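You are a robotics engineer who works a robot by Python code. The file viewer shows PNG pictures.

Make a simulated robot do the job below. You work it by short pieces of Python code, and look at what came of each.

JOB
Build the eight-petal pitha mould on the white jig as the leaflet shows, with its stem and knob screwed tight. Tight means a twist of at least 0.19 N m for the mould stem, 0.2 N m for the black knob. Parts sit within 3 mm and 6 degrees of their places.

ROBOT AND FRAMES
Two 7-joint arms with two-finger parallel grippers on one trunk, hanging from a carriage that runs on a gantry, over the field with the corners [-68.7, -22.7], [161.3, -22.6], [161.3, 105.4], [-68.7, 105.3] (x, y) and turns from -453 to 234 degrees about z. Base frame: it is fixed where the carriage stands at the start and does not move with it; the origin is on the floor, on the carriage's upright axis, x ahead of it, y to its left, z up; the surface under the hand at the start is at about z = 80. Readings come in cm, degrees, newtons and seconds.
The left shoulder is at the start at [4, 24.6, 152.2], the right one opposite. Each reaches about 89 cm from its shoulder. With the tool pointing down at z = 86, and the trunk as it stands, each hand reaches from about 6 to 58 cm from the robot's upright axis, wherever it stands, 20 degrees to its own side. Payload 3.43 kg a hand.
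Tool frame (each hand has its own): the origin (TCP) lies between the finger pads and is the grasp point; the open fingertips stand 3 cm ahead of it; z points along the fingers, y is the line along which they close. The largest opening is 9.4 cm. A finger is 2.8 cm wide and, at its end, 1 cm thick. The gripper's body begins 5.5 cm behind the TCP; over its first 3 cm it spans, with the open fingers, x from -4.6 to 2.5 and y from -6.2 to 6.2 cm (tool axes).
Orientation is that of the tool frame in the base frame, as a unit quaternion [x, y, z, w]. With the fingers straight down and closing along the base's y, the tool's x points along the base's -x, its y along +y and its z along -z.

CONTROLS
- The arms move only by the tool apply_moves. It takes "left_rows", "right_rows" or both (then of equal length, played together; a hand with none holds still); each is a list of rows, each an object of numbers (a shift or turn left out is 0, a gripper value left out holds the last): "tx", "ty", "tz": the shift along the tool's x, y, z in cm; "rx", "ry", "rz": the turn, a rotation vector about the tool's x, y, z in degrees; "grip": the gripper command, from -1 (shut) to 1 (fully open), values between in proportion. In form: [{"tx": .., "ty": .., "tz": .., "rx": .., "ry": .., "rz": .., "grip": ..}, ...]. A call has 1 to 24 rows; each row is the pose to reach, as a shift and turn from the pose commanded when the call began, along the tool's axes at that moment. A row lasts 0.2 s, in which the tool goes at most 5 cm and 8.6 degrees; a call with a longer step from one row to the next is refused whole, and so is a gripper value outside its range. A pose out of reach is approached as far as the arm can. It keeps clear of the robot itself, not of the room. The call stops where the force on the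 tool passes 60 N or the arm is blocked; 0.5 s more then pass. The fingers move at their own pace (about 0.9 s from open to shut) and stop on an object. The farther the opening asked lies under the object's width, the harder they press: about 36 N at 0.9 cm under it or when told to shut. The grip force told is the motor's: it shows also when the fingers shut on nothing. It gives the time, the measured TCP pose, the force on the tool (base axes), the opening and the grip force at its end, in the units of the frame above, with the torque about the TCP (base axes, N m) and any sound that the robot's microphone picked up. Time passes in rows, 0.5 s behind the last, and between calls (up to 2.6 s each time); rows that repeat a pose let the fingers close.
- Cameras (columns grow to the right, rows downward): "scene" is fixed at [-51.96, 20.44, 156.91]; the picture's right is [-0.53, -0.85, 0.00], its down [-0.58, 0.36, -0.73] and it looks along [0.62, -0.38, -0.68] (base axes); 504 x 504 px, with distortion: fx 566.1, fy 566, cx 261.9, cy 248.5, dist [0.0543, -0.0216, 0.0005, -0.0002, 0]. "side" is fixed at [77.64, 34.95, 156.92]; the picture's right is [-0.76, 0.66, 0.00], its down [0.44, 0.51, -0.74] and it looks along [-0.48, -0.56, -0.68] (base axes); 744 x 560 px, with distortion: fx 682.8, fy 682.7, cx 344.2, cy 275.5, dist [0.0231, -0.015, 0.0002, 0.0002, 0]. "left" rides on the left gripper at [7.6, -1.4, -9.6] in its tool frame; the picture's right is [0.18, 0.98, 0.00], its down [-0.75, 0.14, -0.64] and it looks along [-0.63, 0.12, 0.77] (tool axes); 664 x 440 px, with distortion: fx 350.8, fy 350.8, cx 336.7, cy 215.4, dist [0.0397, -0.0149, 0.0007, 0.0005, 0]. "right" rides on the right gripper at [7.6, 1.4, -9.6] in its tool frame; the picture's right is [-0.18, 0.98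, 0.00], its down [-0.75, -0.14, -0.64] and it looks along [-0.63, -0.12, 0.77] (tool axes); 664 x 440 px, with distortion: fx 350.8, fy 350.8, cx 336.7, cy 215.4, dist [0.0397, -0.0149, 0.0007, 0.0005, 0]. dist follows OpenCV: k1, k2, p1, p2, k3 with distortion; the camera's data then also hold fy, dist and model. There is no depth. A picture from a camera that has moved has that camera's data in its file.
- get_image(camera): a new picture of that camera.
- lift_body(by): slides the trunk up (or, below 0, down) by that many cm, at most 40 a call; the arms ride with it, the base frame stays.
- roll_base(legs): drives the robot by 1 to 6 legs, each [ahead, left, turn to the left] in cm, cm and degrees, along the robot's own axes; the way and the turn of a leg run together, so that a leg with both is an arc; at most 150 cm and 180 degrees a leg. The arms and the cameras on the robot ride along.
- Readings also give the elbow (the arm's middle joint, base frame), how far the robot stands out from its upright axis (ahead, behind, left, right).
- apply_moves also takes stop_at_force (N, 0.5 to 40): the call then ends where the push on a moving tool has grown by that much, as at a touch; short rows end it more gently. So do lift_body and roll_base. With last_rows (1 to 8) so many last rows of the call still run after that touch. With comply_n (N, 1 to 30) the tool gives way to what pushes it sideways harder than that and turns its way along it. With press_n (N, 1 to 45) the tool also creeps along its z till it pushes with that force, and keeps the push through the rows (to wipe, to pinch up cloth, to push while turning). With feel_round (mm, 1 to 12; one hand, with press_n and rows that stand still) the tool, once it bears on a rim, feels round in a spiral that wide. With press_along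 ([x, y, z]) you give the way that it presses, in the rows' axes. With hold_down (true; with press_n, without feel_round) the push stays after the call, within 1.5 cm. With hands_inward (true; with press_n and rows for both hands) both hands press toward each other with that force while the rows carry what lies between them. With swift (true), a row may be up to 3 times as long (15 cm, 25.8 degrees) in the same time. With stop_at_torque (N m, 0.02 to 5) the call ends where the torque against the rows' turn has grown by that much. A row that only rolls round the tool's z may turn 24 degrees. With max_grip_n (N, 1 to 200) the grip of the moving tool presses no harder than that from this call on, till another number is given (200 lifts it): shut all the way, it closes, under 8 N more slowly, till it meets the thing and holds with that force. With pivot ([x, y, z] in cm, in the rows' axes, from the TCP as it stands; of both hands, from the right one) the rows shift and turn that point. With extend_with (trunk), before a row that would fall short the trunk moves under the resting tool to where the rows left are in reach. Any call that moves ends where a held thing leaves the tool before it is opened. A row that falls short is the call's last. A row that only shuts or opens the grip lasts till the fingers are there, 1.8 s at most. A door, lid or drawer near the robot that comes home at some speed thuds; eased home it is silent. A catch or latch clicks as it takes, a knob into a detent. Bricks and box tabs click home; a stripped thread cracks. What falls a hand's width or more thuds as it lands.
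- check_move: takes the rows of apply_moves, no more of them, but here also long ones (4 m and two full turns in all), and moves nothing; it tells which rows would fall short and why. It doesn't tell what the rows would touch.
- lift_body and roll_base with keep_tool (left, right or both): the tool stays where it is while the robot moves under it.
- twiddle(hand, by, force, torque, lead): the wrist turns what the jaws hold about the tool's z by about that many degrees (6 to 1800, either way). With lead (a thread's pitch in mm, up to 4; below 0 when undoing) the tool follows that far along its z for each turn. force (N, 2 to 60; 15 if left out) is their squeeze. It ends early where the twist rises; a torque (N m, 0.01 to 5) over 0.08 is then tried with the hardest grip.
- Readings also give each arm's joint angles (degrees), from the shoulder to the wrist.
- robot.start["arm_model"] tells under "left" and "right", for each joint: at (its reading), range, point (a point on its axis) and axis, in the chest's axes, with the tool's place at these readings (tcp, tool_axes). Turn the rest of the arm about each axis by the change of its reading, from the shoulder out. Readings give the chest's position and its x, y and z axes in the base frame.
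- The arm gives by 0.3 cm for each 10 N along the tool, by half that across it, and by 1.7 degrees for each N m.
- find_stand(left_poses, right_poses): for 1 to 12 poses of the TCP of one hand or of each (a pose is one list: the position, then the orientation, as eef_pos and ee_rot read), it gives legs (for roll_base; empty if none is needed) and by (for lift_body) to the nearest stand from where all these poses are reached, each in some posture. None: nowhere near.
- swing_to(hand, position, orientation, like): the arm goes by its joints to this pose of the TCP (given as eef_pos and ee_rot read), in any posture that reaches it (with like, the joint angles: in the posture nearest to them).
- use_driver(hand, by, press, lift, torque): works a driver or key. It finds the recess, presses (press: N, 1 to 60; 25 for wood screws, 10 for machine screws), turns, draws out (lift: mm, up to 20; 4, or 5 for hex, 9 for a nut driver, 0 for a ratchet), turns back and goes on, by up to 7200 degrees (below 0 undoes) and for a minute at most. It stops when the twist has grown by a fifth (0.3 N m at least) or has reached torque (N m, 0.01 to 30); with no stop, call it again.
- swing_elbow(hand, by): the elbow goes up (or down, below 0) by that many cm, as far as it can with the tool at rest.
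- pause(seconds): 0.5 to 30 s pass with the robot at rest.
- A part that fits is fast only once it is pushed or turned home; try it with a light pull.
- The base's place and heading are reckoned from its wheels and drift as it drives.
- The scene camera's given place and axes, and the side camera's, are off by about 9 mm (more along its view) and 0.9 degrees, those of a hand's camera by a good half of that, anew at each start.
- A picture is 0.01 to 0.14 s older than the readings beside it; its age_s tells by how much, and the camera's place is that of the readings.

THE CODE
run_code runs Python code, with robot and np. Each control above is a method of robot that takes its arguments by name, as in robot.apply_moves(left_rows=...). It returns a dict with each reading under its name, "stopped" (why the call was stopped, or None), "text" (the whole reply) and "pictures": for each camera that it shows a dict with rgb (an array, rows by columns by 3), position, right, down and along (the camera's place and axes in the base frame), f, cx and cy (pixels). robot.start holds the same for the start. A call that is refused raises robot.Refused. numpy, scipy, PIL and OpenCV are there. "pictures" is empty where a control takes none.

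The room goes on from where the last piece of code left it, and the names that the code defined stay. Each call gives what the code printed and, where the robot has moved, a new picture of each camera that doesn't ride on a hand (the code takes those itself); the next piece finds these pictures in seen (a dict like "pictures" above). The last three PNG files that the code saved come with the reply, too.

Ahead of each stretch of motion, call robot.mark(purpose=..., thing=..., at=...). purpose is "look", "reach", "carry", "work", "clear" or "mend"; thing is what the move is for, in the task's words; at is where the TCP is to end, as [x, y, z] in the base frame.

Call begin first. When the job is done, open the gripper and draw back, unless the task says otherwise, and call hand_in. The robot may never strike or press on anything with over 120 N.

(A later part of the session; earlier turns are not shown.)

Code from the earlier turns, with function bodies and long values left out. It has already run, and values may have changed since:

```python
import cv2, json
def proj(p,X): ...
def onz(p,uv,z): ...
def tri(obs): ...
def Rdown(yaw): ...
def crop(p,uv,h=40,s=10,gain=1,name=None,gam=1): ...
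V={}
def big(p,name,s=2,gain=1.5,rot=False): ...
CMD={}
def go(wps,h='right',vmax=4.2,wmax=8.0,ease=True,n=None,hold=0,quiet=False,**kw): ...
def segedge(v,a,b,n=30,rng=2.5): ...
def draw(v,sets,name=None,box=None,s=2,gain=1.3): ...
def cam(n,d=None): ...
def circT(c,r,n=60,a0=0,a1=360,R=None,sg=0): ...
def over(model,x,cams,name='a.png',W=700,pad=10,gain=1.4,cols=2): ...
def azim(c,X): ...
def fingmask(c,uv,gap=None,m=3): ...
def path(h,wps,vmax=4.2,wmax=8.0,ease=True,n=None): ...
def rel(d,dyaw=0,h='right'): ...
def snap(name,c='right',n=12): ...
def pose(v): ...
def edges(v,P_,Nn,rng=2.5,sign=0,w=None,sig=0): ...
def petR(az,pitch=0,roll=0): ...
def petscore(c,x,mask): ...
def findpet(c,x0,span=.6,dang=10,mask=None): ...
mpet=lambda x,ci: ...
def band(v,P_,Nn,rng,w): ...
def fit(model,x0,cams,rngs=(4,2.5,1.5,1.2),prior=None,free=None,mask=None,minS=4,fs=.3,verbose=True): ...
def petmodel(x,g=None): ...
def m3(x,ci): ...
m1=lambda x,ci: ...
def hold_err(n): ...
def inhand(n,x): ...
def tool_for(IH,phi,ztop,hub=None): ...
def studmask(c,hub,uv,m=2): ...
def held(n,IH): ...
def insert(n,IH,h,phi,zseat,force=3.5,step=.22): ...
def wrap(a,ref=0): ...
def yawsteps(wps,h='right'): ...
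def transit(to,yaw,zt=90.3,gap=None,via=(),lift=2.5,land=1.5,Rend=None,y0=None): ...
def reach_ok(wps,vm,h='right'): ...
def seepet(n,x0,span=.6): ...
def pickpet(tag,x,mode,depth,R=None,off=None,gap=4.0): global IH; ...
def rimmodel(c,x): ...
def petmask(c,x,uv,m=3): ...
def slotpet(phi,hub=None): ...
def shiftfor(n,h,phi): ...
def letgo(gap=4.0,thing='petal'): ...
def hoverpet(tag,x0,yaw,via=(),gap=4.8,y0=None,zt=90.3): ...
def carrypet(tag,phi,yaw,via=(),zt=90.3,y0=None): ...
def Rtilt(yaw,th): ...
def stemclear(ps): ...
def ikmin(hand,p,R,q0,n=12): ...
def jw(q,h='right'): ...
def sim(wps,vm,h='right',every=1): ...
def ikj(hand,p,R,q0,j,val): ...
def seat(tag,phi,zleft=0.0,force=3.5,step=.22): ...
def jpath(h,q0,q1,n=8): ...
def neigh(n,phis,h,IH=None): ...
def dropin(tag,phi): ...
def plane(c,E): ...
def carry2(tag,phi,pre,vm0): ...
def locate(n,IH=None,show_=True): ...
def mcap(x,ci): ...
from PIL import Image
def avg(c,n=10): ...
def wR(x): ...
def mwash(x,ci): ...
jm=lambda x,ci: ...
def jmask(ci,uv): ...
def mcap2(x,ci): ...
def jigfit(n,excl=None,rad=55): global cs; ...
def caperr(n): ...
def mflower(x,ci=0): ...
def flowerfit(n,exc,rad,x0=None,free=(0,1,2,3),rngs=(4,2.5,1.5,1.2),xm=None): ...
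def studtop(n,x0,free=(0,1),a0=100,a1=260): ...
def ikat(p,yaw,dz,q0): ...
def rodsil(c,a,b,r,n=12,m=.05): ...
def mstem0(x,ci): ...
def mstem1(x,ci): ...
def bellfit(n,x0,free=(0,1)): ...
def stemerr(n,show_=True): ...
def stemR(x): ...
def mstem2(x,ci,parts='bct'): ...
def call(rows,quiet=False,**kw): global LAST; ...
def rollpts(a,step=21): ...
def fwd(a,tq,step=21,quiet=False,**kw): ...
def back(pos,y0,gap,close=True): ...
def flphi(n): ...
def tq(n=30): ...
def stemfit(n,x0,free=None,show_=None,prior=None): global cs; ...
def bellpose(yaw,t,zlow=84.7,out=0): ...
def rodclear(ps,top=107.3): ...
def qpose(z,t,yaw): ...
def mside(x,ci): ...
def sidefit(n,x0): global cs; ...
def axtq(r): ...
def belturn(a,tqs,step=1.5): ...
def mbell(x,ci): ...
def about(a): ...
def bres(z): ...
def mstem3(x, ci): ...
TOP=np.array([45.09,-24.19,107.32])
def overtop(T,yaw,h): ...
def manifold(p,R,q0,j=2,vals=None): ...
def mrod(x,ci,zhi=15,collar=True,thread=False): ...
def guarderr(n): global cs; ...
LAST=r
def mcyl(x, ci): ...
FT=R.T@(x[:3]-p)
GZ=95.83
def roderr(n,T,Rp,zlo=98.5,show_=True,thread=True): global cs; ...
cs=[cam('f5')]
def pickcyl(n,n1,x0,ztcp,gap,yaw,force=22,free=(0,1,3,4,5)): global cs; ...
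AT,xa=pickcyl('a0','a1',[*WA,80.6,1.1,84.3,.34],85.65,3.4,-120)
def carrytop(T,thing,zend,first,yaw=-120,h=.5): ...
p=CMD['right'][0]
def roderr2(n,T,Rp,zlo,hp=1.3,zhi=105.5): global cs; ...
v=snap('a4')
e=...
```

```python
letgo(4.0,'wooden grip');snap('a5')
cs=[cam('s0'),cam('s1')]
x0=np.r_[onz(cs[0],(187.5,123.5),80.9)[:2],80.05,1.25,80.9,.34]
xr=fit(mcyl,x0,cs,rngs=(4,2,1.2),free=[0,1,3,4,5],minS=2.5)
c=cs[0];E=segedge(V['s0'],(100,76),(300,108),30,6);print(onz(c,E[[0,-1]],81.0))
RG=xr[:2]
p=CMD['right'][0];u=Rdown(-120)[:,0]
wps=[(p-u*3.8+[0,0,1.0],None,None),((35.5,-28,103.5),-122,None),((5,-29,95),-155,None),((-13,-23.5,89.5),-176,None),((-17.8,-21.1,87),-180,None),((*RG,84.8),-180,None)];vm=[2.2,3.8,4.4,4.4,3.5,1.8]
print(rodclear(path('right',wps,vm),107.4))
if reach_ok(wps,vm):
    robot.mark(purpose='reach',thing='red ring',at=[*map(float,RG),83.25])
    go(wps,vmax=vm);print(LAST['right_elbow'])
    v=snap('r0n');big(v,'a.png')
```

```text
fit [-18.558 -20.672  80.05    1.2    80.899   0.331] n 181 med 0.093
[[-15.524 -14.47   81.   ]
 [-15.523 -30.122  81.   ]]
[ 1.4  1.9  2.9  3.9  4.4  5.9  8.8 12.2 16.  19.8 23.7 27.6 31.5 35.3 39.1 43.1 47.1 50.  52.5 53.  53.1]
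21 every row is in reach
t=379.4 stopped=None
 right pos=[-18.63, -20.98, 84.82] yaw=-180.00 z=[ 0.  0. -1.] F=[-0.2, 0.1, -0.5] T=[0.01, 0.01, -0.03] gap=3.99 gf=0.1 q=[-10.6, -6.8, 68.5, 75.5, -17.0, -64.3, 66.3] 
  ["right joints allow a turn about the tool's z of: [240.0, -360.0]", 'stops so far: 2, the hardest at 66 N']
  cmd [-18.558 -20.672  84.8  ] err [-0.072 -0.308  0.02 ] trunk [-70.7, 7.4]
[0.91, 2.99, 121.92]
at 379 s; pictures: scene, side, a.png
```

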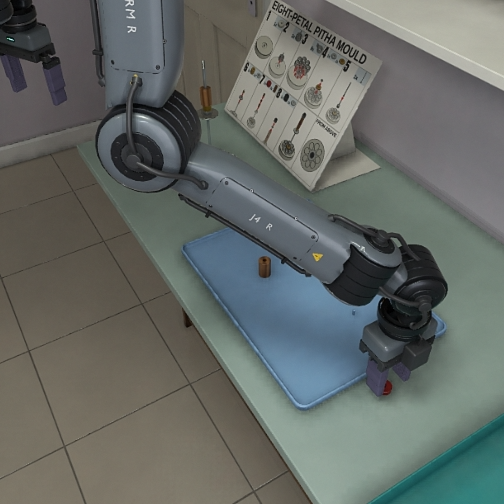

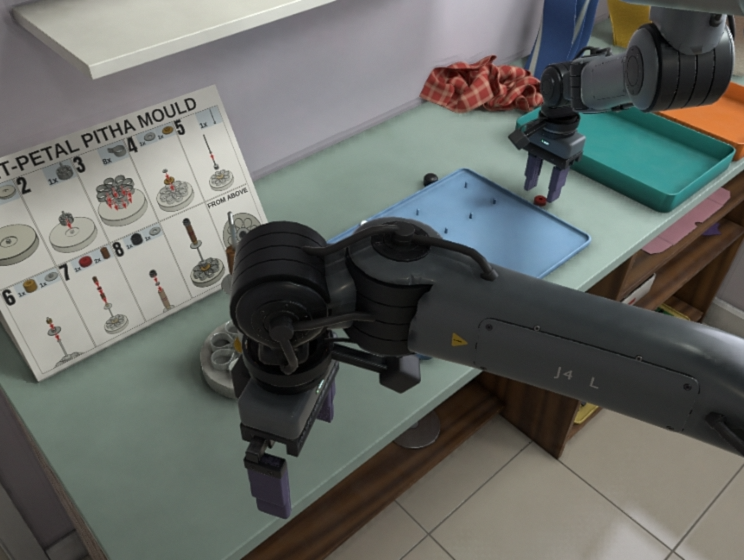

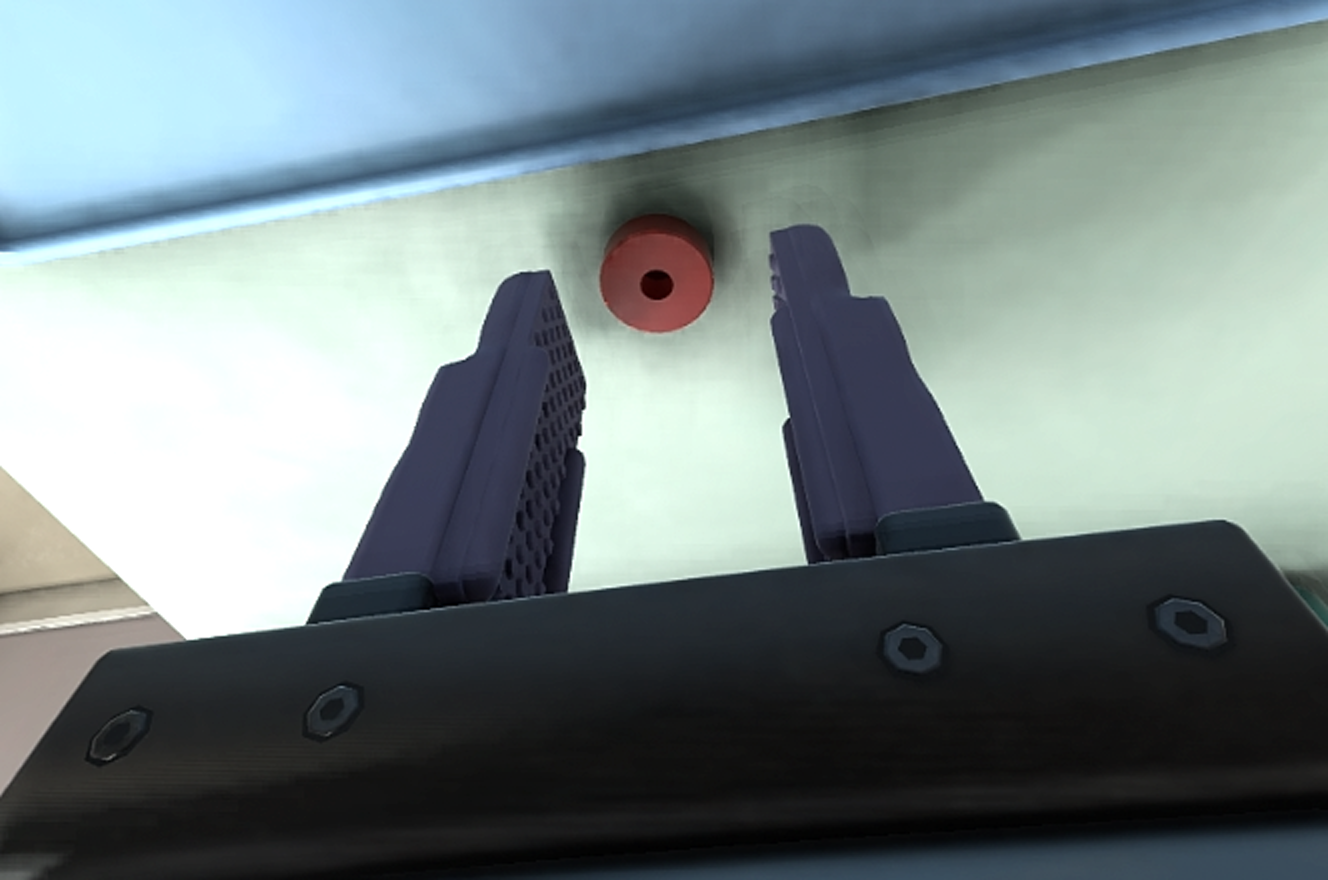

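```python
RT,xr1=pickcyl('r0n','r1n',xr,83.27,3.5,-180)
```

```text
fit [-18.493 -20.642  80.05    1.179  80.929   0.341] n 90 med 0.098
t=380.7 stopped=None
 right pos=[-18.42, -20.64, 83.38] yaw=-180.00 z=[ 0.  0. -1.] F=[1.2, -0.2, -0.5] T=[-0.01, -0.02, 0.0] gap=3.5 gf=0.0 q=[-10.5, -5.8, 67.6, 71.7, -15.8, -61.4, 65.8] 
  ["right joints allow a turn about the tool's z of: [230.0, -360.0]", 'stops so far: 2, the hardest at 66 N']
  cmd [-18.493 -20.642  83.27 ] err [0.073 0.002 0.11 ] trunk [-70.7, 7.4]
t=381.9 stopped=None
 right pos=[-18.41, -20.64, 83.38] yaw=-180.00 z=[ 0.  0. -1.] F=[-0.3, 0.0, -0.2] T=[0.02, 0.0, 0.02] gap=2.25 gf=19.6 q=[-10.5, -5.8, 67.5, 71.8, -15.8, -61.4, 65.8] 
  ["right joints allow a turn about the tool's z of: [230.0, -360.0]", 'stops so far: 2, the hardest at 66 N']
  cmd [-18.493 -20.642  83.27 ] err [0.083 0.002 0.11 ] trunk [-70.7, 7.4]
fit [-18.506 -20.663  80.05    1.179  80.929   0.341] n 56 med 0.214
in tool [-0.043 -0.006  3.256] [-0.  0. -1.]
at 382 s; pictures: scene, side, a.png
```

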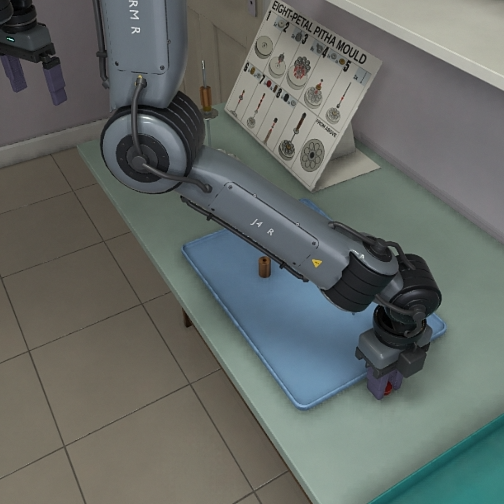

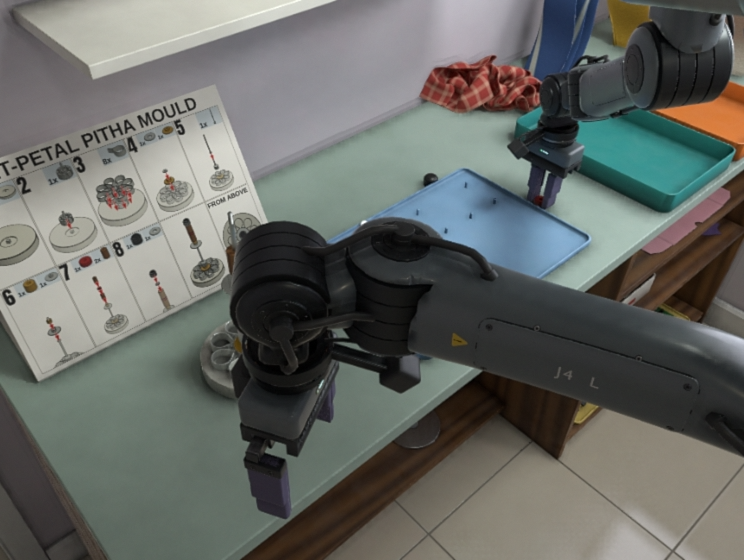

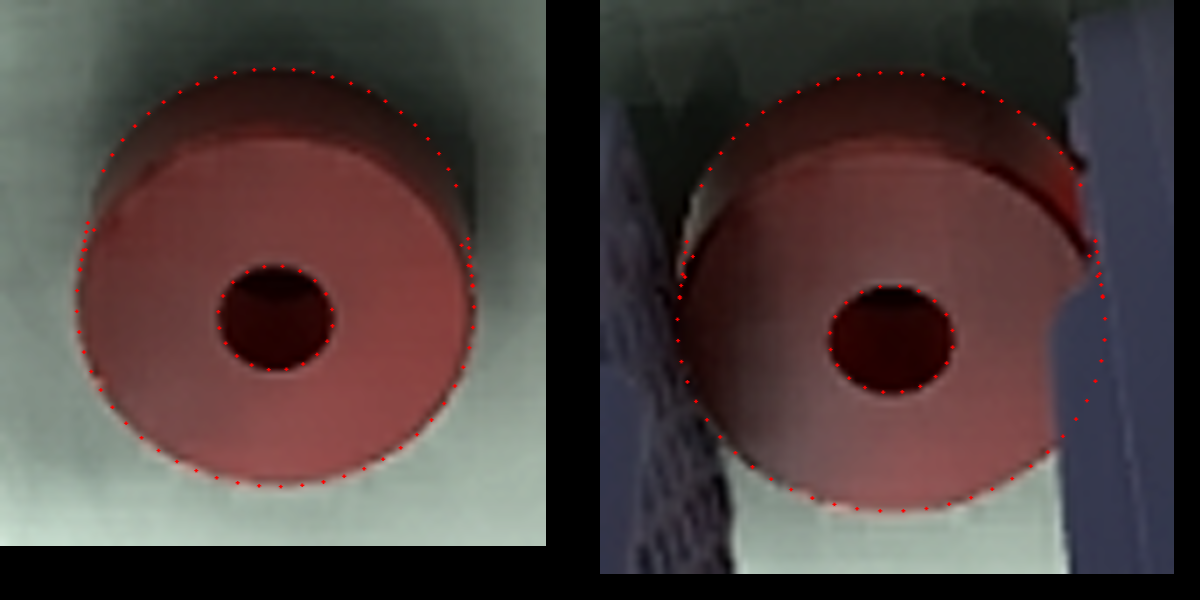

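```python
p=CMD['right'][0]
if carrytop(RT,'red ring',104.8,[(p+[0,0,2.2],None,None),(p+[2,-1.5,5.5],-178,None),((-4,-28,94),-163,None),((18,-29,103),-135,None)]):
    snap('r2n');e=roderr2('r2n',RT,1.179,102.3,.9)
    go([rel([.85*e[0],.85*e[1],e[2]+.2])],n=2,hold=1,stop_at_force=3)
    snap('r3n');e=roderr2('r3n',RT,1.179,102.3,.9)
```

```text
23 every row is in reach
t=387.2 stopped=None
 right pos=[45.23, -23.93, 111.15] yaw=-119.74 z=[-0.004  0.002 -1.   ] F=[-0.8, 0.2, 0.7] T=[-0.02, 0.0, 0.02] gap=2.25 gf=19.5 q=[13.4, -9.1, -31.4, 88.9, -1.9, -105.3, 93.5] 
  ["right joints allow a turn about the tool's z of: [130.0, 0.0]", 'stops so far: 2, the hardest at 66 N']
  cmd [ 45.117 -24.156 111.076] err [0.113 0.226 0.074] trunk [-70.7, 7.4]
[13.49, -7.24, 123.54]
guard [ 45.146 -24.221] rod dy [-0.043] part [ 45.153 -23.857 107.841] seen-assumed [0.009 0.007] 
 err [-0.054 -0.36  -0.521] tool [-0.34   0.134  0.52 ]
t=388.0 stopped=None
 right pos=[45.16, -24.25, 110.74] yaw=-119.74 z=[-0.004  0.002 -1.   ] F=[-0.9, -0.1, -0.1] T=[-0.01, 0.0, -0.01] gap=2.25 gf=19.3 q=[13.5, -9.0, -30.9, 88.4, -1.9, -104.8, 93.1] 
  ["right joints allow a turn about the tool's z of: [130.0, 0.0]", 'stops so far: 2, the hardest at 66 N']
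  cmd [ 45.071 -24.462 110.754] err [ 0.089  0.212 -0.014] trunk [-70.7, 7.4]
guard [ 45.129 -24.217] rod dy [-0.033] part [ 45.055 -24.186 107.496] seen-assumed [0.009 0.006] 
 err [ 0.035 -0.032 -0.176] tool [-0.01   0.048  0.175]
at 388 s; pictures: scene, side, a.png
```

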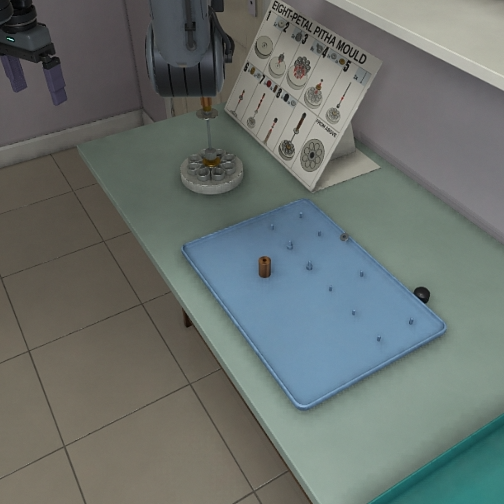

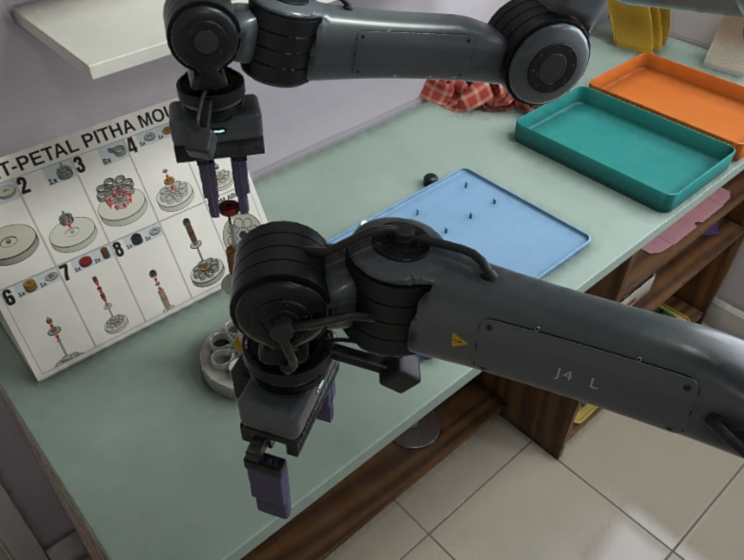

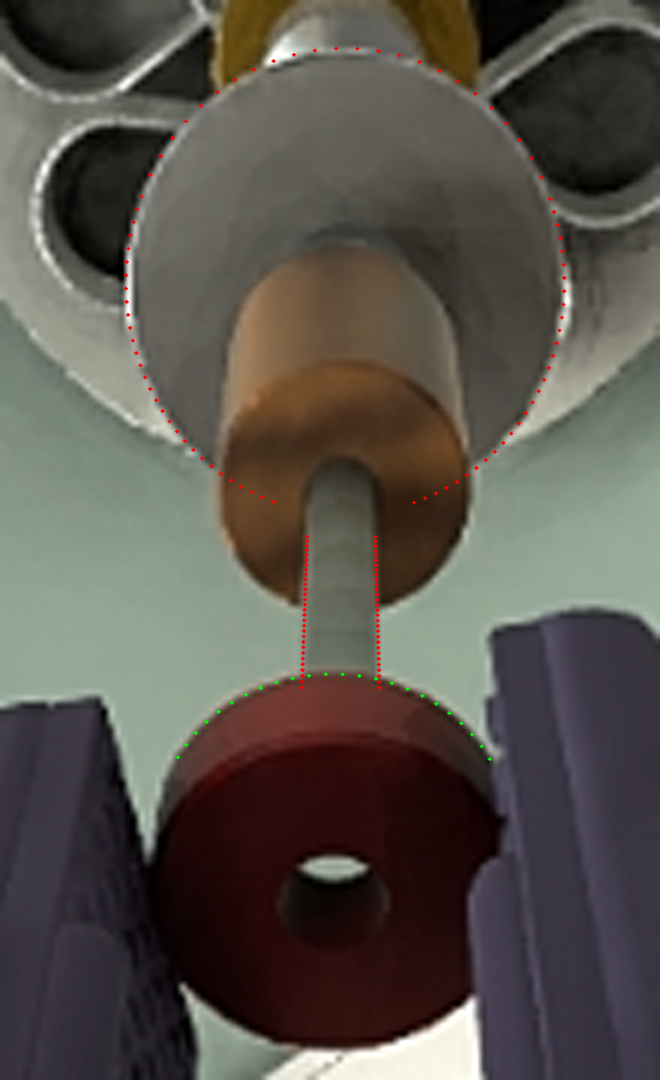

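```python
d=np.array([.025,-.02,0])
go([rel(d+[0,0,-.1]),rel(d+[0,0,-.8]),rel(d+[0,0,-5.5]),rel(d+[0,0,-6.05])],vmax=[.1,.17,.5,.25],ease=False,stop_at_force=3)
v=snap('r4n');crop(v,(334,150),145,3,1.3,'b.png');print(pose(v)[0]+pose(v)[1]@RT)
if LAST['right_eef_pos'][2]>110: e=roderr2('r4n',RT,1.179,102.3,.9)
```

```text
t=390.3 stopped=stopped in row 9 (right hand): the force on the tool changed by as much as was asked; the commanded pose now lies on the row's line, as far along as the tool got
 right pos=[45.05, -24.21, 109.1] yaw=-119.74 z=[-0.004  0.002 -1.   ] F=[0.8, -0.2, 0.6] T=[0.02, -0.01, -0.04] gap=2.25 gf=19.8 q=[13.3, -8.8, -31.1, 86.0, -1.6, -102.0, 93.0] 
  ["right joints allow a turn about the tool's z of: [140.0, -10.0]", 'stops so far: 2, the hardest at 66 N', "stopped in row 9 (right hand): the force on the tool changed by as much as was asked; the commanded pose now lies on the row's line, as far along as the tool got"]
  cmd [ 45.05 -24.21 109.1 ] err [0. 0. 0.] trunk [-70.7, 7.4]
[ 45.11  -24.229 105.803]
at 390 s; pictures: scene, side, b.png
```

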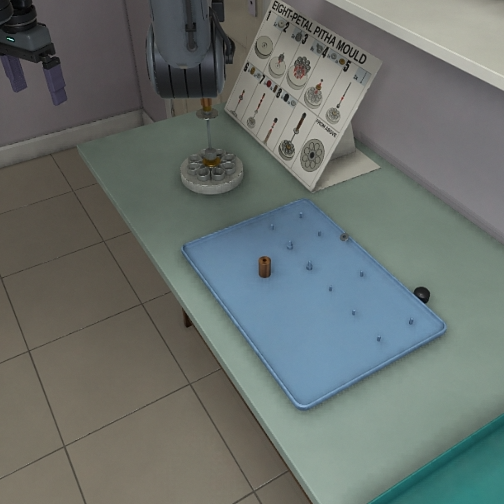

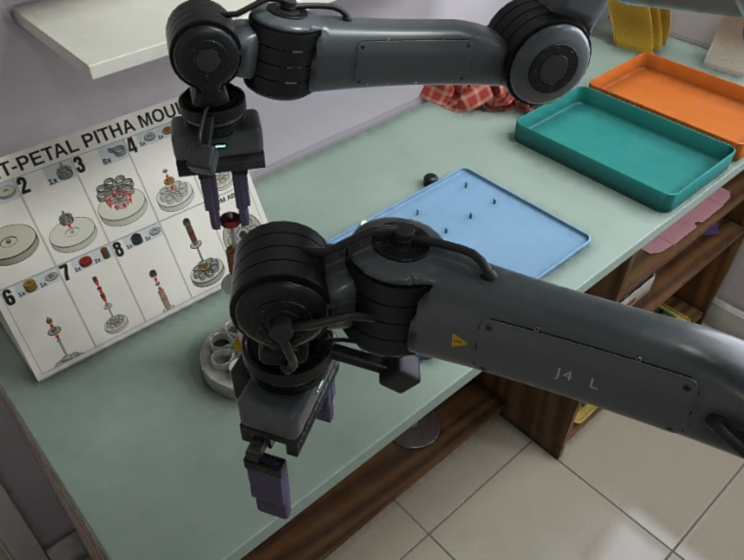

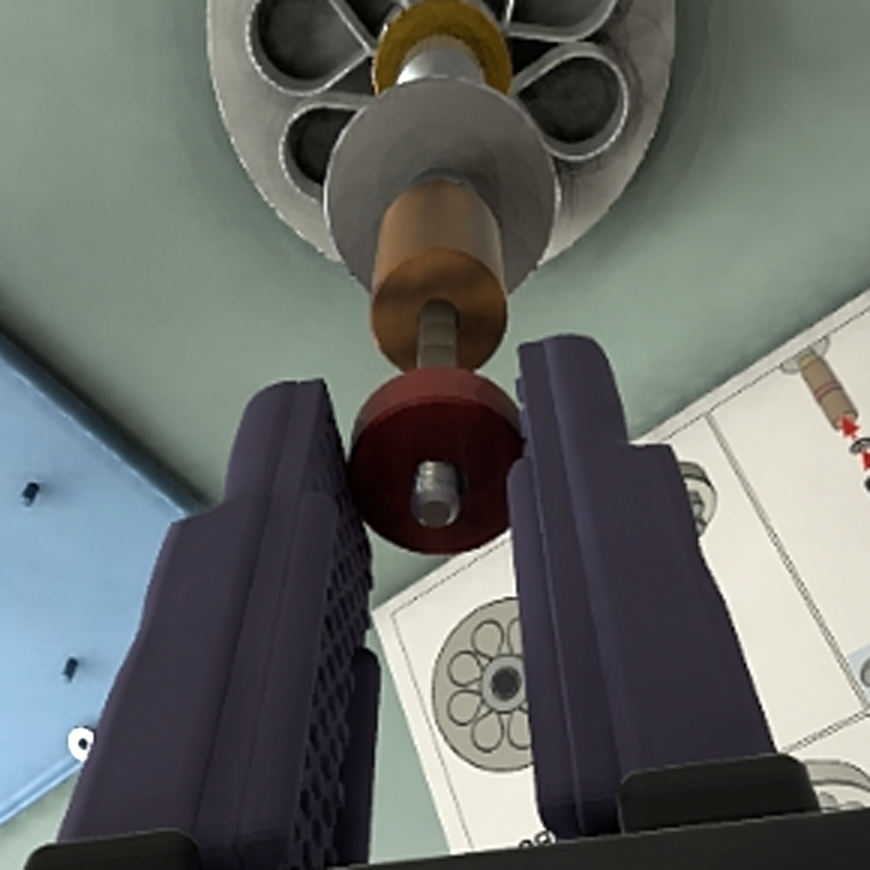

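```python
c=cam('r4n');p,R=pose(V['r4n']);b=p+R@RT;cs=[c];a=azim(c,b)
x=fit(lambda x,ci:[circT(x[:3],.2,24)],[b[0],b[1],107.35],cs,rngs=(3,2,1.2),free=[0,1],minS=2);print(R.T@(x[:3]-b))
draw(c,[proj(c,circT(b+[0,0,.88],.341,30)[0]),proj(c,circT(x[:3],.2,16)[0]),proj(c,circT(b+[0,0,.84],1.179,60)[0])],'a.png',(298,120,374,196),12,2.2)
e=roderr2('r4n',RT,1.179,102.3,.9);draw(c,[proj(c,circT(b+[0,0,.88],.341,30)[0]),proj(c,circT(x[:3],.2,16)[0]),proj(c,circT(b+[0,0,.84],1.179,60)[0])],'a.png',(298,120,374,196),12,2.2);
```

```text
fit [ 45.027 -24.246 107.35 ] n 23 med 0.141
[-0.054 -0.07  -1.547]
guard [ 45.107 -24.216] rod dy [-0.046] part [ 45.11  -24.229 105.803] seen-assumed [0.006 0.006] 
 err [-0.053  0.018  1.517] tool [-0.008 -0.061 -1.517]
at 390 s; pictures: a.png
```

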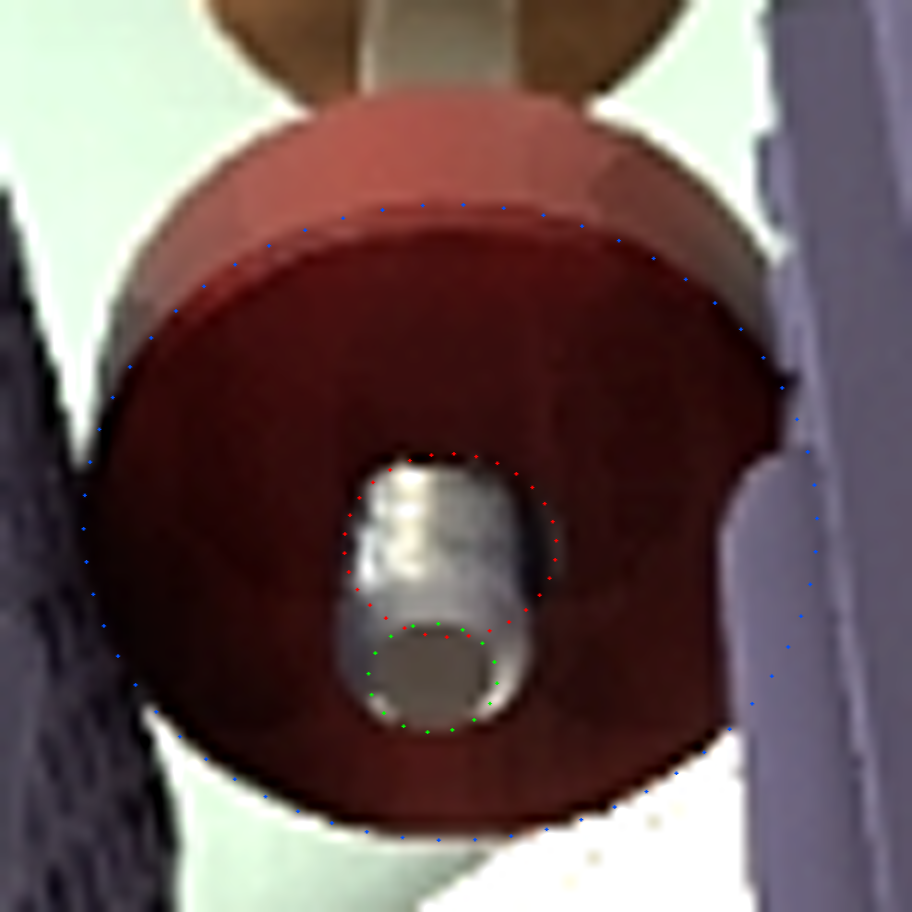

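```python
d=np.array([-.062,.02,0])
go([rel(d+[0,0,.04]),rel(d+[0,0,-.4]),rel(d+[0,0,-3.8]),rel(d+[0,0,-4.4])],vmax=[.08,.17,.5,.25],ease=False,stop_at_force=3)
v=snap('r5n');crop(v,(334,150),145,3,1.3,'b.png');print(pose(v)[0]+pose(v)[1]@RT)
```

```text
t=393.6 stopped=stopped in row 13 (right hand): the force on the tool changed by as much as was asked; the commanded pose now lies on the row's line, as far along as the tool got
 right pos=[45.11, -24.34, 104.74] yaw=-119.90 z=[-0.004  0.002 -1.   ] F=[-0.7, 0.4, 1.6] T=[-0.02, -0.02, -0.03] gap=2.25 gf=19.9 q=[13.0, -8.4, -31.4, 80.0, -1.0, -95.6, 92.6] 
  ["right joints allow a turn about the tool's z of: [80.0, -50.0]", 'stops so far: 2, the hardest at 66 N', "stopped in row 13 (right hand): the force on the tool changed by as much as was asked; the commanded pose now lies on the row's line, as far along as the tool got"]
  cmd [ 45.11 -24.34 104.74] err [0. 0. 0.] trunk [-70.7, 7.4]
[ 45.101 -24.247 101.569]
at 394 s; pictures: scene, side, b.png
```

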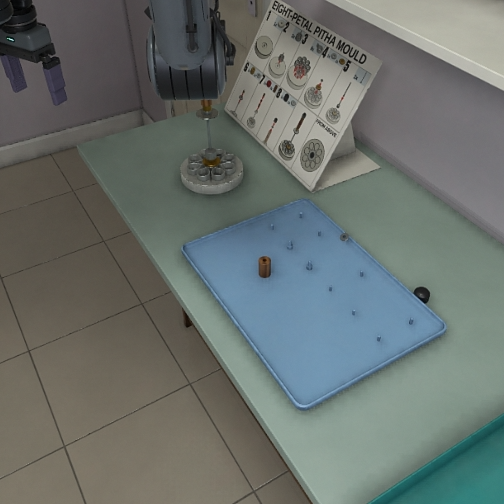

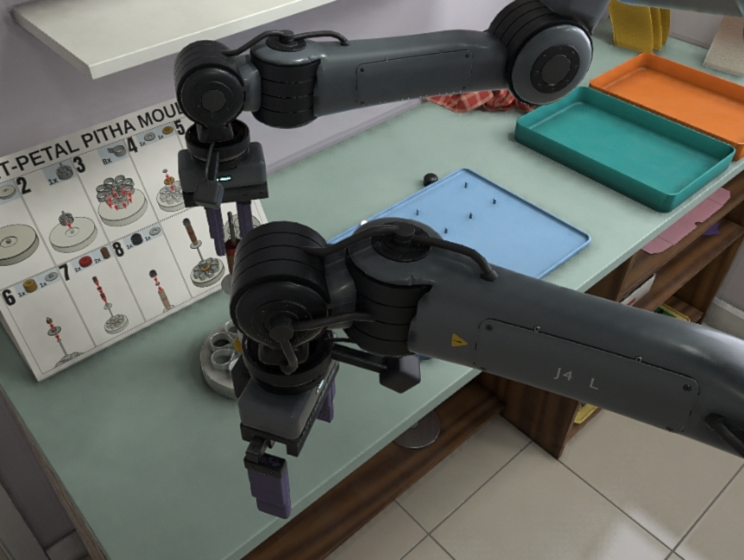

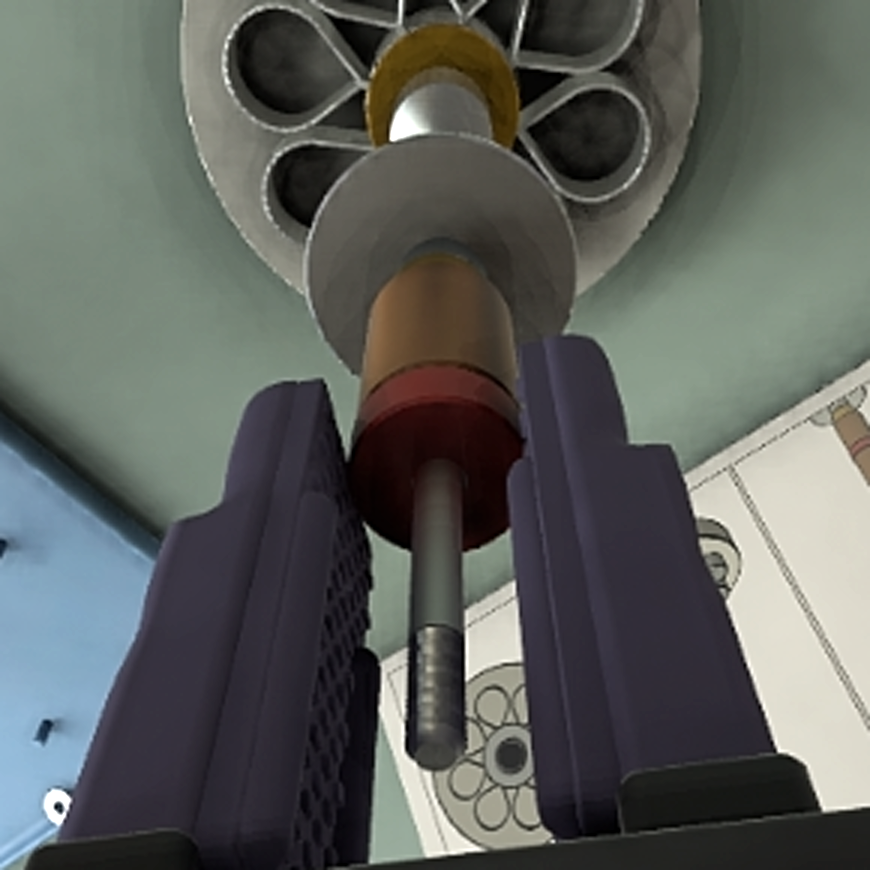

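```python
letgo(3.8,'red ring');snap('r6n')
WB=np.array([11.75,-17.6])
p=CMD['right'][0];u=Rdown(-120)[:,0]
wps=[(p-u*3.8+[0,0,1.0],None,None),((35.5,-27,104.3),-120,None),((16,-20,94.5),-125,None),((12.2,-17.85,90.5),-125,None),((*WB,88.0),-125,None)];vm=[2.2,3.8,4.2,3.5,2]
print(rodclear(path('right',wps,vm),107.4))
if reach_ok(wps,vm):
    robot.mark(purpose='reach',thing='wooden grip',at=[*map(float,WB),84.9])
    go(wps,vmax=vm);print(LAST['right_elbow'])
    v=snap('b0');crop(v,(334,130),125,3,1.3,'b.png')
```

```text
[ 3.   3.5  4.1  4.7  5.6  8.  11.2 14.7 18.1 21.6 24.2 26.5 26.9 27. ]
14 every row is in reach
t=397.6 stopped=None
 right pos=[11.67, -17.43, 88.16] yaw=-124.82 z=[-0.005  0.004 -1.   ] F=[-0.3, 0.0, 0.7] T=[0.02, 0.01, 0.0] gap=3.77 gf=0.1 q=[-28.5, 5.3, -3.3, 95.7, -7.8, -67.0, 76.8] 
  ["right joints allow a turn about the tool's z of: [60.0, -360.0]", 'stops so far: 2, the hardest at 66 N']
  cmd [ 11.75 -17.6   88.  ] err [-0.08  0.17  0.16] trunk [-70.7, 7.4]
[-6.54, 8.43, 124.24]
at 398 s; pictures: scene, side, b.png
```

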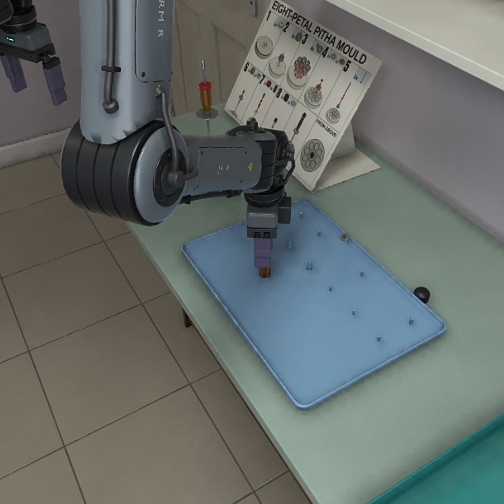

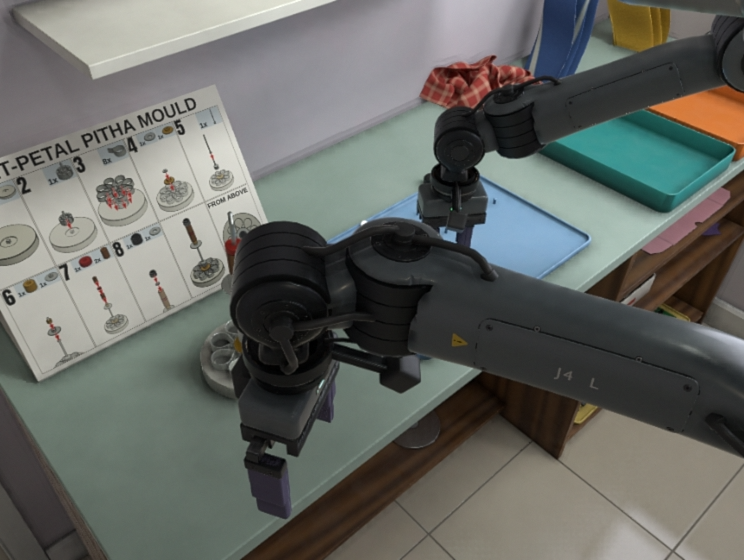

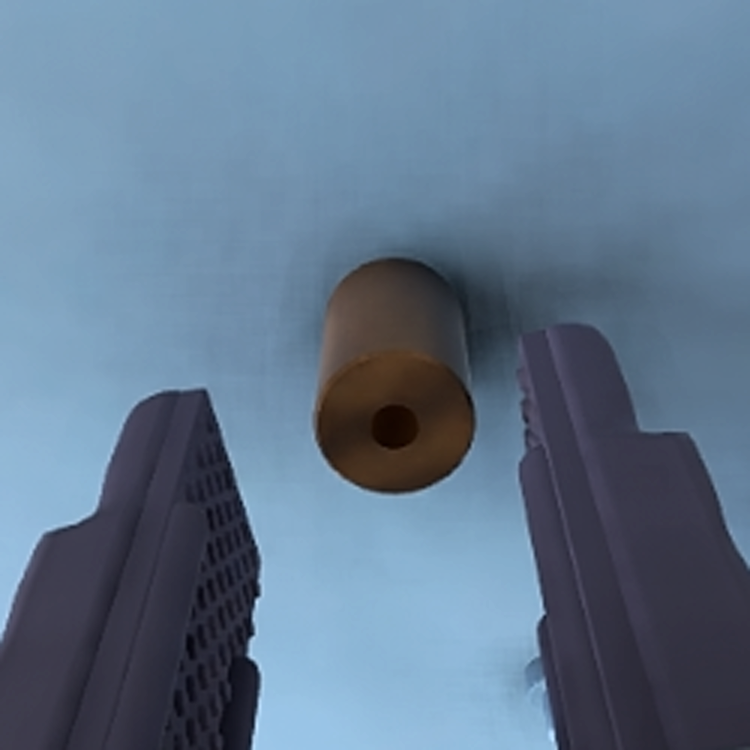

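```python
BT,xb1=pickcyl('b0','b1',[*WB,80.6,1.139,84.085,.343],84.9,3.4,-125)
Image.open('a.png').save('b.png')
if BT is not None and 2.0<LAST['right_finger_gap']<2.35 and np.hypot(*BT[:2])<.3:
    p=CMD['right'][0]
    if carrytop(BT,'wooden grip',106.75,[(p+[0,0,2.2],None,None),(p+[1.4,-.7,6],None,None),((24,-23.5,101),-122,None)]):
        snap('b2');e=roderr2('b2',BT,1.139,103.0,2)
        go([rel([.9*e[0],.9*e[1],e[2]+.22])],n=2,hold=1,stop_at_force=3)
        snap('b3');e=roderr2('b3',BT,1.139,103.0,2)
```

```text
fit [ 11.696 -17.784  80.6     1.143  84.085   0.343] n 90 med 0.103
t=399.4 stopped=None
 right pos=[11.65, -17.88, 84.89] yaw=-124.87 z=[ 0.001  0.003 -1.   ] F=[0.0, -0.8, 0.5] T=[0.01, 0.01, 0.04] gap=3.35 gf=0.0 q=[-25.5, 5.4, -4.1, 87.9, -6.7, -61.9, 76.0] 
  ["right joints allow a turn about the tool's z of: [60.0, -360.0]", 'stops so far: 2, the hardest at 66 N']
  cmd [ 11.696 -17.784  84.9  ] err [-0.046 -0.096 -0.01 ] trunk [-70.7, 7.4]
t=400.5 stopped=None
 right pos=[11.64, -17.89, 84.88] yaw=-124.87 z=[ 0.001  0.003 -1.   ] F=[0.3, 0.1, 0.2] T=[-0.02, -0.01, -0.03] gap=2.07 gf=21.2 q=[-25.5, 5.4, -4.1, 87.8, -6.6, -61.9, 76.0] 
  ["right joints allow a turn about the tool's z of: [60.0, -360.0]", 'stops so far: 2, the hardest at 66 N']
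  cmd [ 11.696 -17.784  84.9  ] err [-0.056 -0.106 -0.02 ] trunk [-70.7, 7.4]
fit [ 11.669 -17.791  80.6     1.143  84.085   0.343] n 51 med 0.172
in tool [ 0.015 -0.003  4.251] [ 0.     0.002 -1.   ]
16 every row is in reach
t=404.3 stopped=None
 right pos=[45.11, -24.17, 111.98] yaw=-119.90 z=[ 0.002  0.001 -1.   ] F=[-0.3, -0.1, 0.5] T=[-0.01, 0.0, 0.02] gap=2.07 gf=20.0 q=[13.7, -9.2, -31.0, 90.0, -2.1, -106.4, 93.6] 
  ["right joints allow a turn about the tool's z of: [120.0, 0.0]", 'stops so far: 2, the hardest at 66 N']
  cmd [ 45.086 -24.205 112.071] err [ 0.024  0.035 -0.091] trunk [-70.7, 7.4]
[14.08, -7.35, 123.86]
guard [ 45.1   -24.187] rod dy [-0.023] part [ 45.126 -24.065 107.761] seen-assumed [0.002 0.008] 
 err [-0.056 -0.127 -0.441] tool [-0.139  0.015  0.441]
t=405.2 stopped=None
 right pos=[45.06, -24.27, 111.74] yaw=-119.90 z=[ 0.002  0.001 -1.   ] F=[-0.3, -0.1, -0.1] T=[-0.01, -0.01, 0.02] gap=2.07 gf=20.6 q=[13.7, -9.1, -30.8, 89.7, -2.1, -106.0, 93.4] 
  ["right joints allow a turn about the tool's z of: [130.0, 0.0]", 'stops so far: 2, the hardest at 66 N']
  cmd [ 45.035 -24.319 111.85 ] err [ 0.025  0.049 -0.11 ] trunk [-70.7, 7.4]
guard [ 45.126 -24.272] rod dy [-0.045] part [ 45.084 -24.265 107.523] seen-assumed [0.002 0.008] 
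 err [-0.007 -0.002 -0.203] tool [-0.005 -0.005  0.203]
at 405 s; pictures: scene, side, b.png, a.png
```

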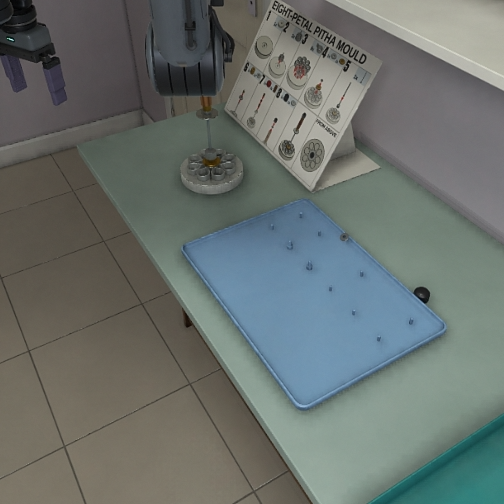

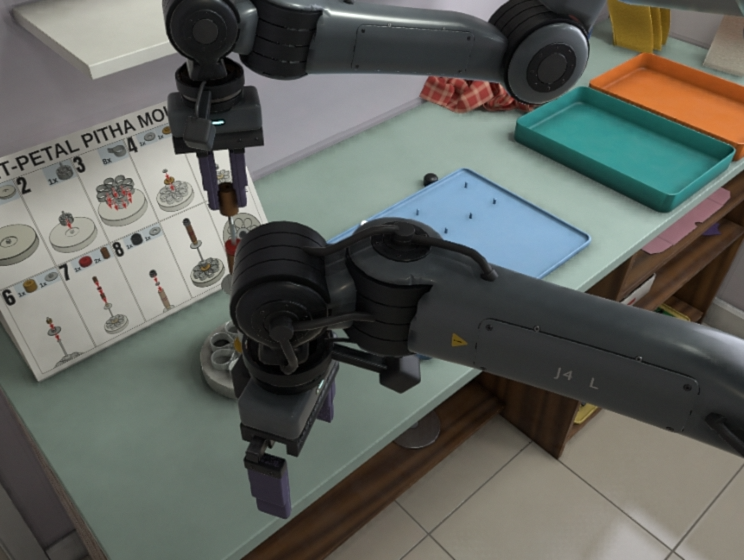

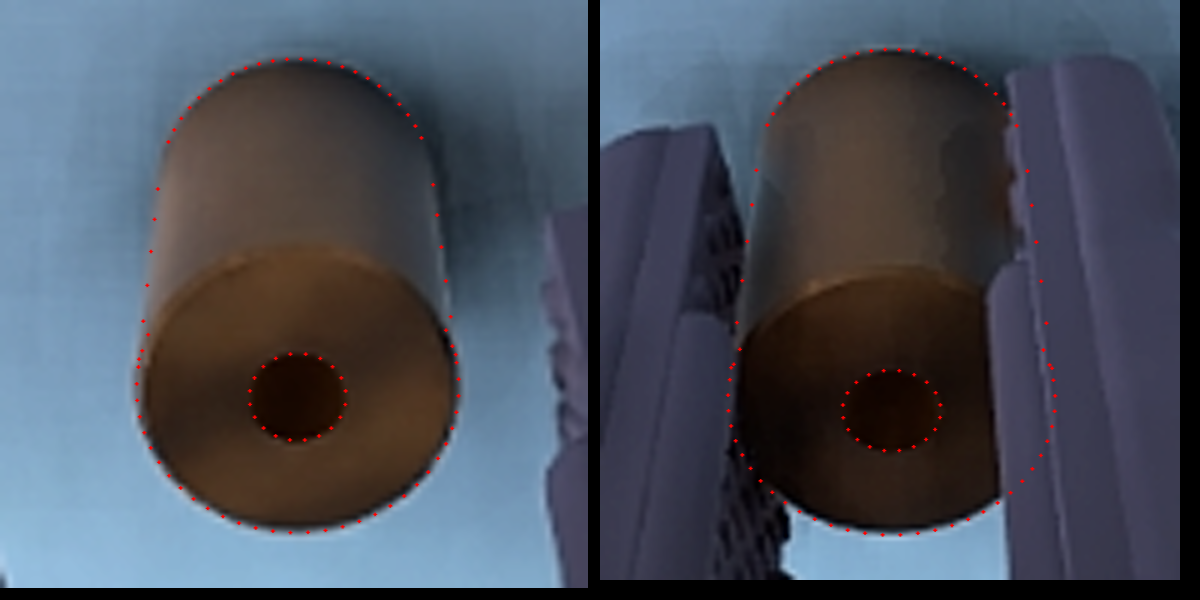

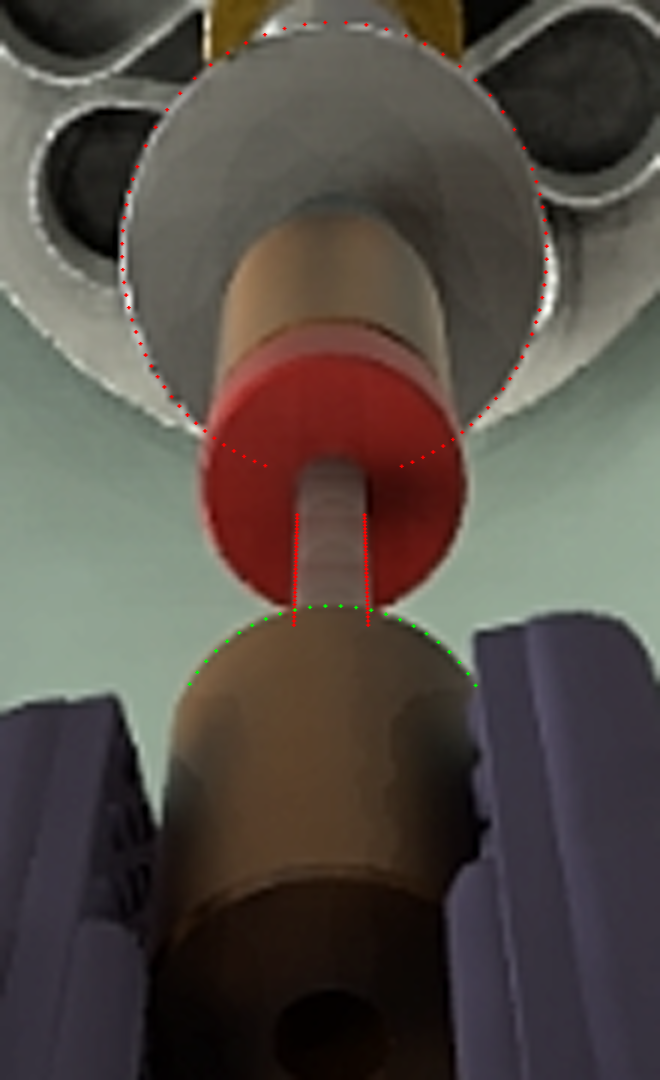

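```python
go([rel([0,0,-.8]),rel([0,0,-4.6]),rel([0,0,-5.15])],vmax=[.16,.45,.25],ease=False,stop_at_force=3)
v=snap('b4');crop(v,(334,150),145,3,1.5,'b.png');print(pose(v)[0]+pose(v)[1]@BT)
if LAST['right_eef_pos'][2]>109: e=roderr2('b4',BT,1.139,103.0,2)
```

```text
t=409.2 stopped=stopped in row 16 (right hand): the force on the tool changed by as much as was asked; the commanded pose now lies on the row's line, as far along as the tool got
 right pos=[44.98, -24.22, 106.73] yaw=-119.90 z=[ 0.002  0.001 -1.   ] F=[0.0, 0.6, 0.3] T=[0.01, 0.02, 0.0] gap=2.07 gf=20.2 q=[12.9, -8.3, -31.3, 83.1, -1.5, -98.3, 93.1] 
  ["right joints allow a turn about the tool's z of: [140.0, -30.0]", 'stops so far: 2, the hardest at 66 N', "stopped in row 16 (right hand): the force on the tool changed by as much as was asked; the commanded pose now lies on the row's line, as far along as the tool got"]
  cmd [ 44.98 -24.22 106.73] err [0. 0. 0.] trunk [-70.7, 7.4]
[ 45.032 -24.221 102.46 ]
at 409 s; pictures: scene, side, b.png
```

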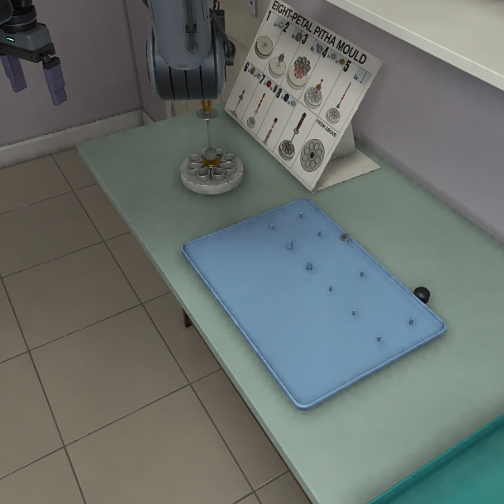

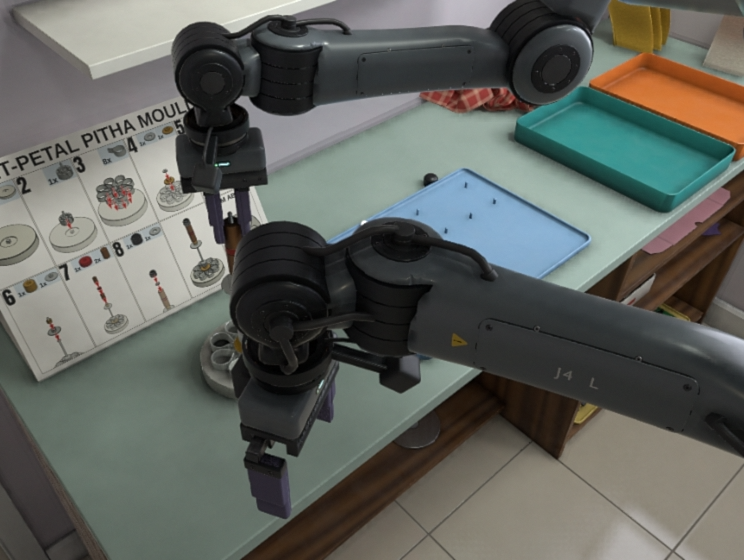

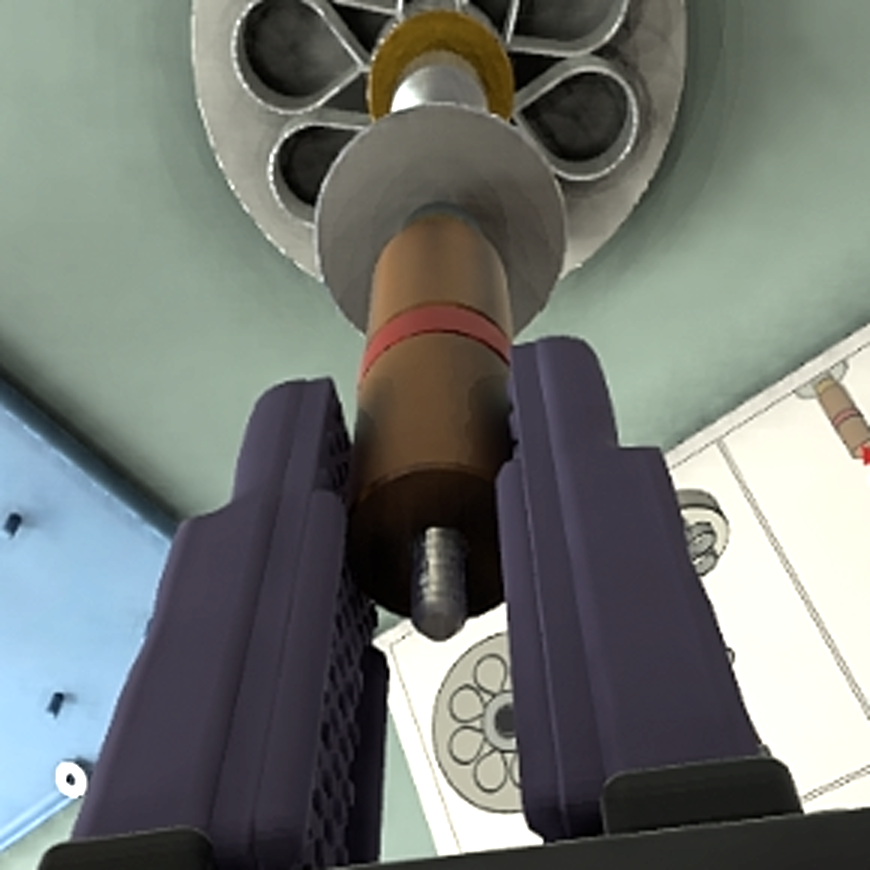

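```python
cs=[cam('f0'),cam('f1'),cam('c0'),cam('b4')]
x=np.r_[11.8,-35.98,81.4,-35,0,.895,.335,.16]
def mw2(x,ci):
    R=wR(x);c=cs[ci];d=R.T@(c['position']-x[:3]);a=np.degrees(np.arctan2(d[1],d[0]))
    return [circT(x[:3]-R[:,2]*.03,x[5],40,a+70,a+290,R),circT(x[:3],x[6],24,R=R),circT(x[:3]-R[:,2]*(x[7]-.03),x[5],16,a-60,a+60,R)]
print(tri([(cs[0],(168,134)),(cs[2],(349.3,235.8))]))
x[:3]=tri([(cs[0],(168,134)),(cs[2],(349.3,235.8))])[0]
x=fit(mw2,x,cs,rngs=(5,3,2,1.2),free=[0,1,2,3,4]);xw2=x.copy();over(mw2,x,cs,'a.png',500)
for n in('f0','f1'):
    cs=[cam(n)];fit(mw2,xw2,cs,rngs=(3,2,1.2),free=[0,1,2,3,4])
crop(V['f1'],(150,150),90,5,1.2,'b.png');
```

```text
(array([ 11.756, -36.126,  81.18 ]), [np.float64(0.01843940798235727), np.float64(0.018439407982353585)])
fit [ 11.731 -36.133  81.177 -32.558  -3.379   0.895   0.335   0.16 ] n 277 med 0.426
fit [ 11.316 -36.188  80.606 -32.389   1.99    0.895   0.335   0.16 ] n 71 med 0.109
fit [ 11.346 -36.197  80.64  -32.846   2.092   0.895   0.335   0.16 ] n 71 med 0.098
at 409 s; pictures: a.png, b.png
```

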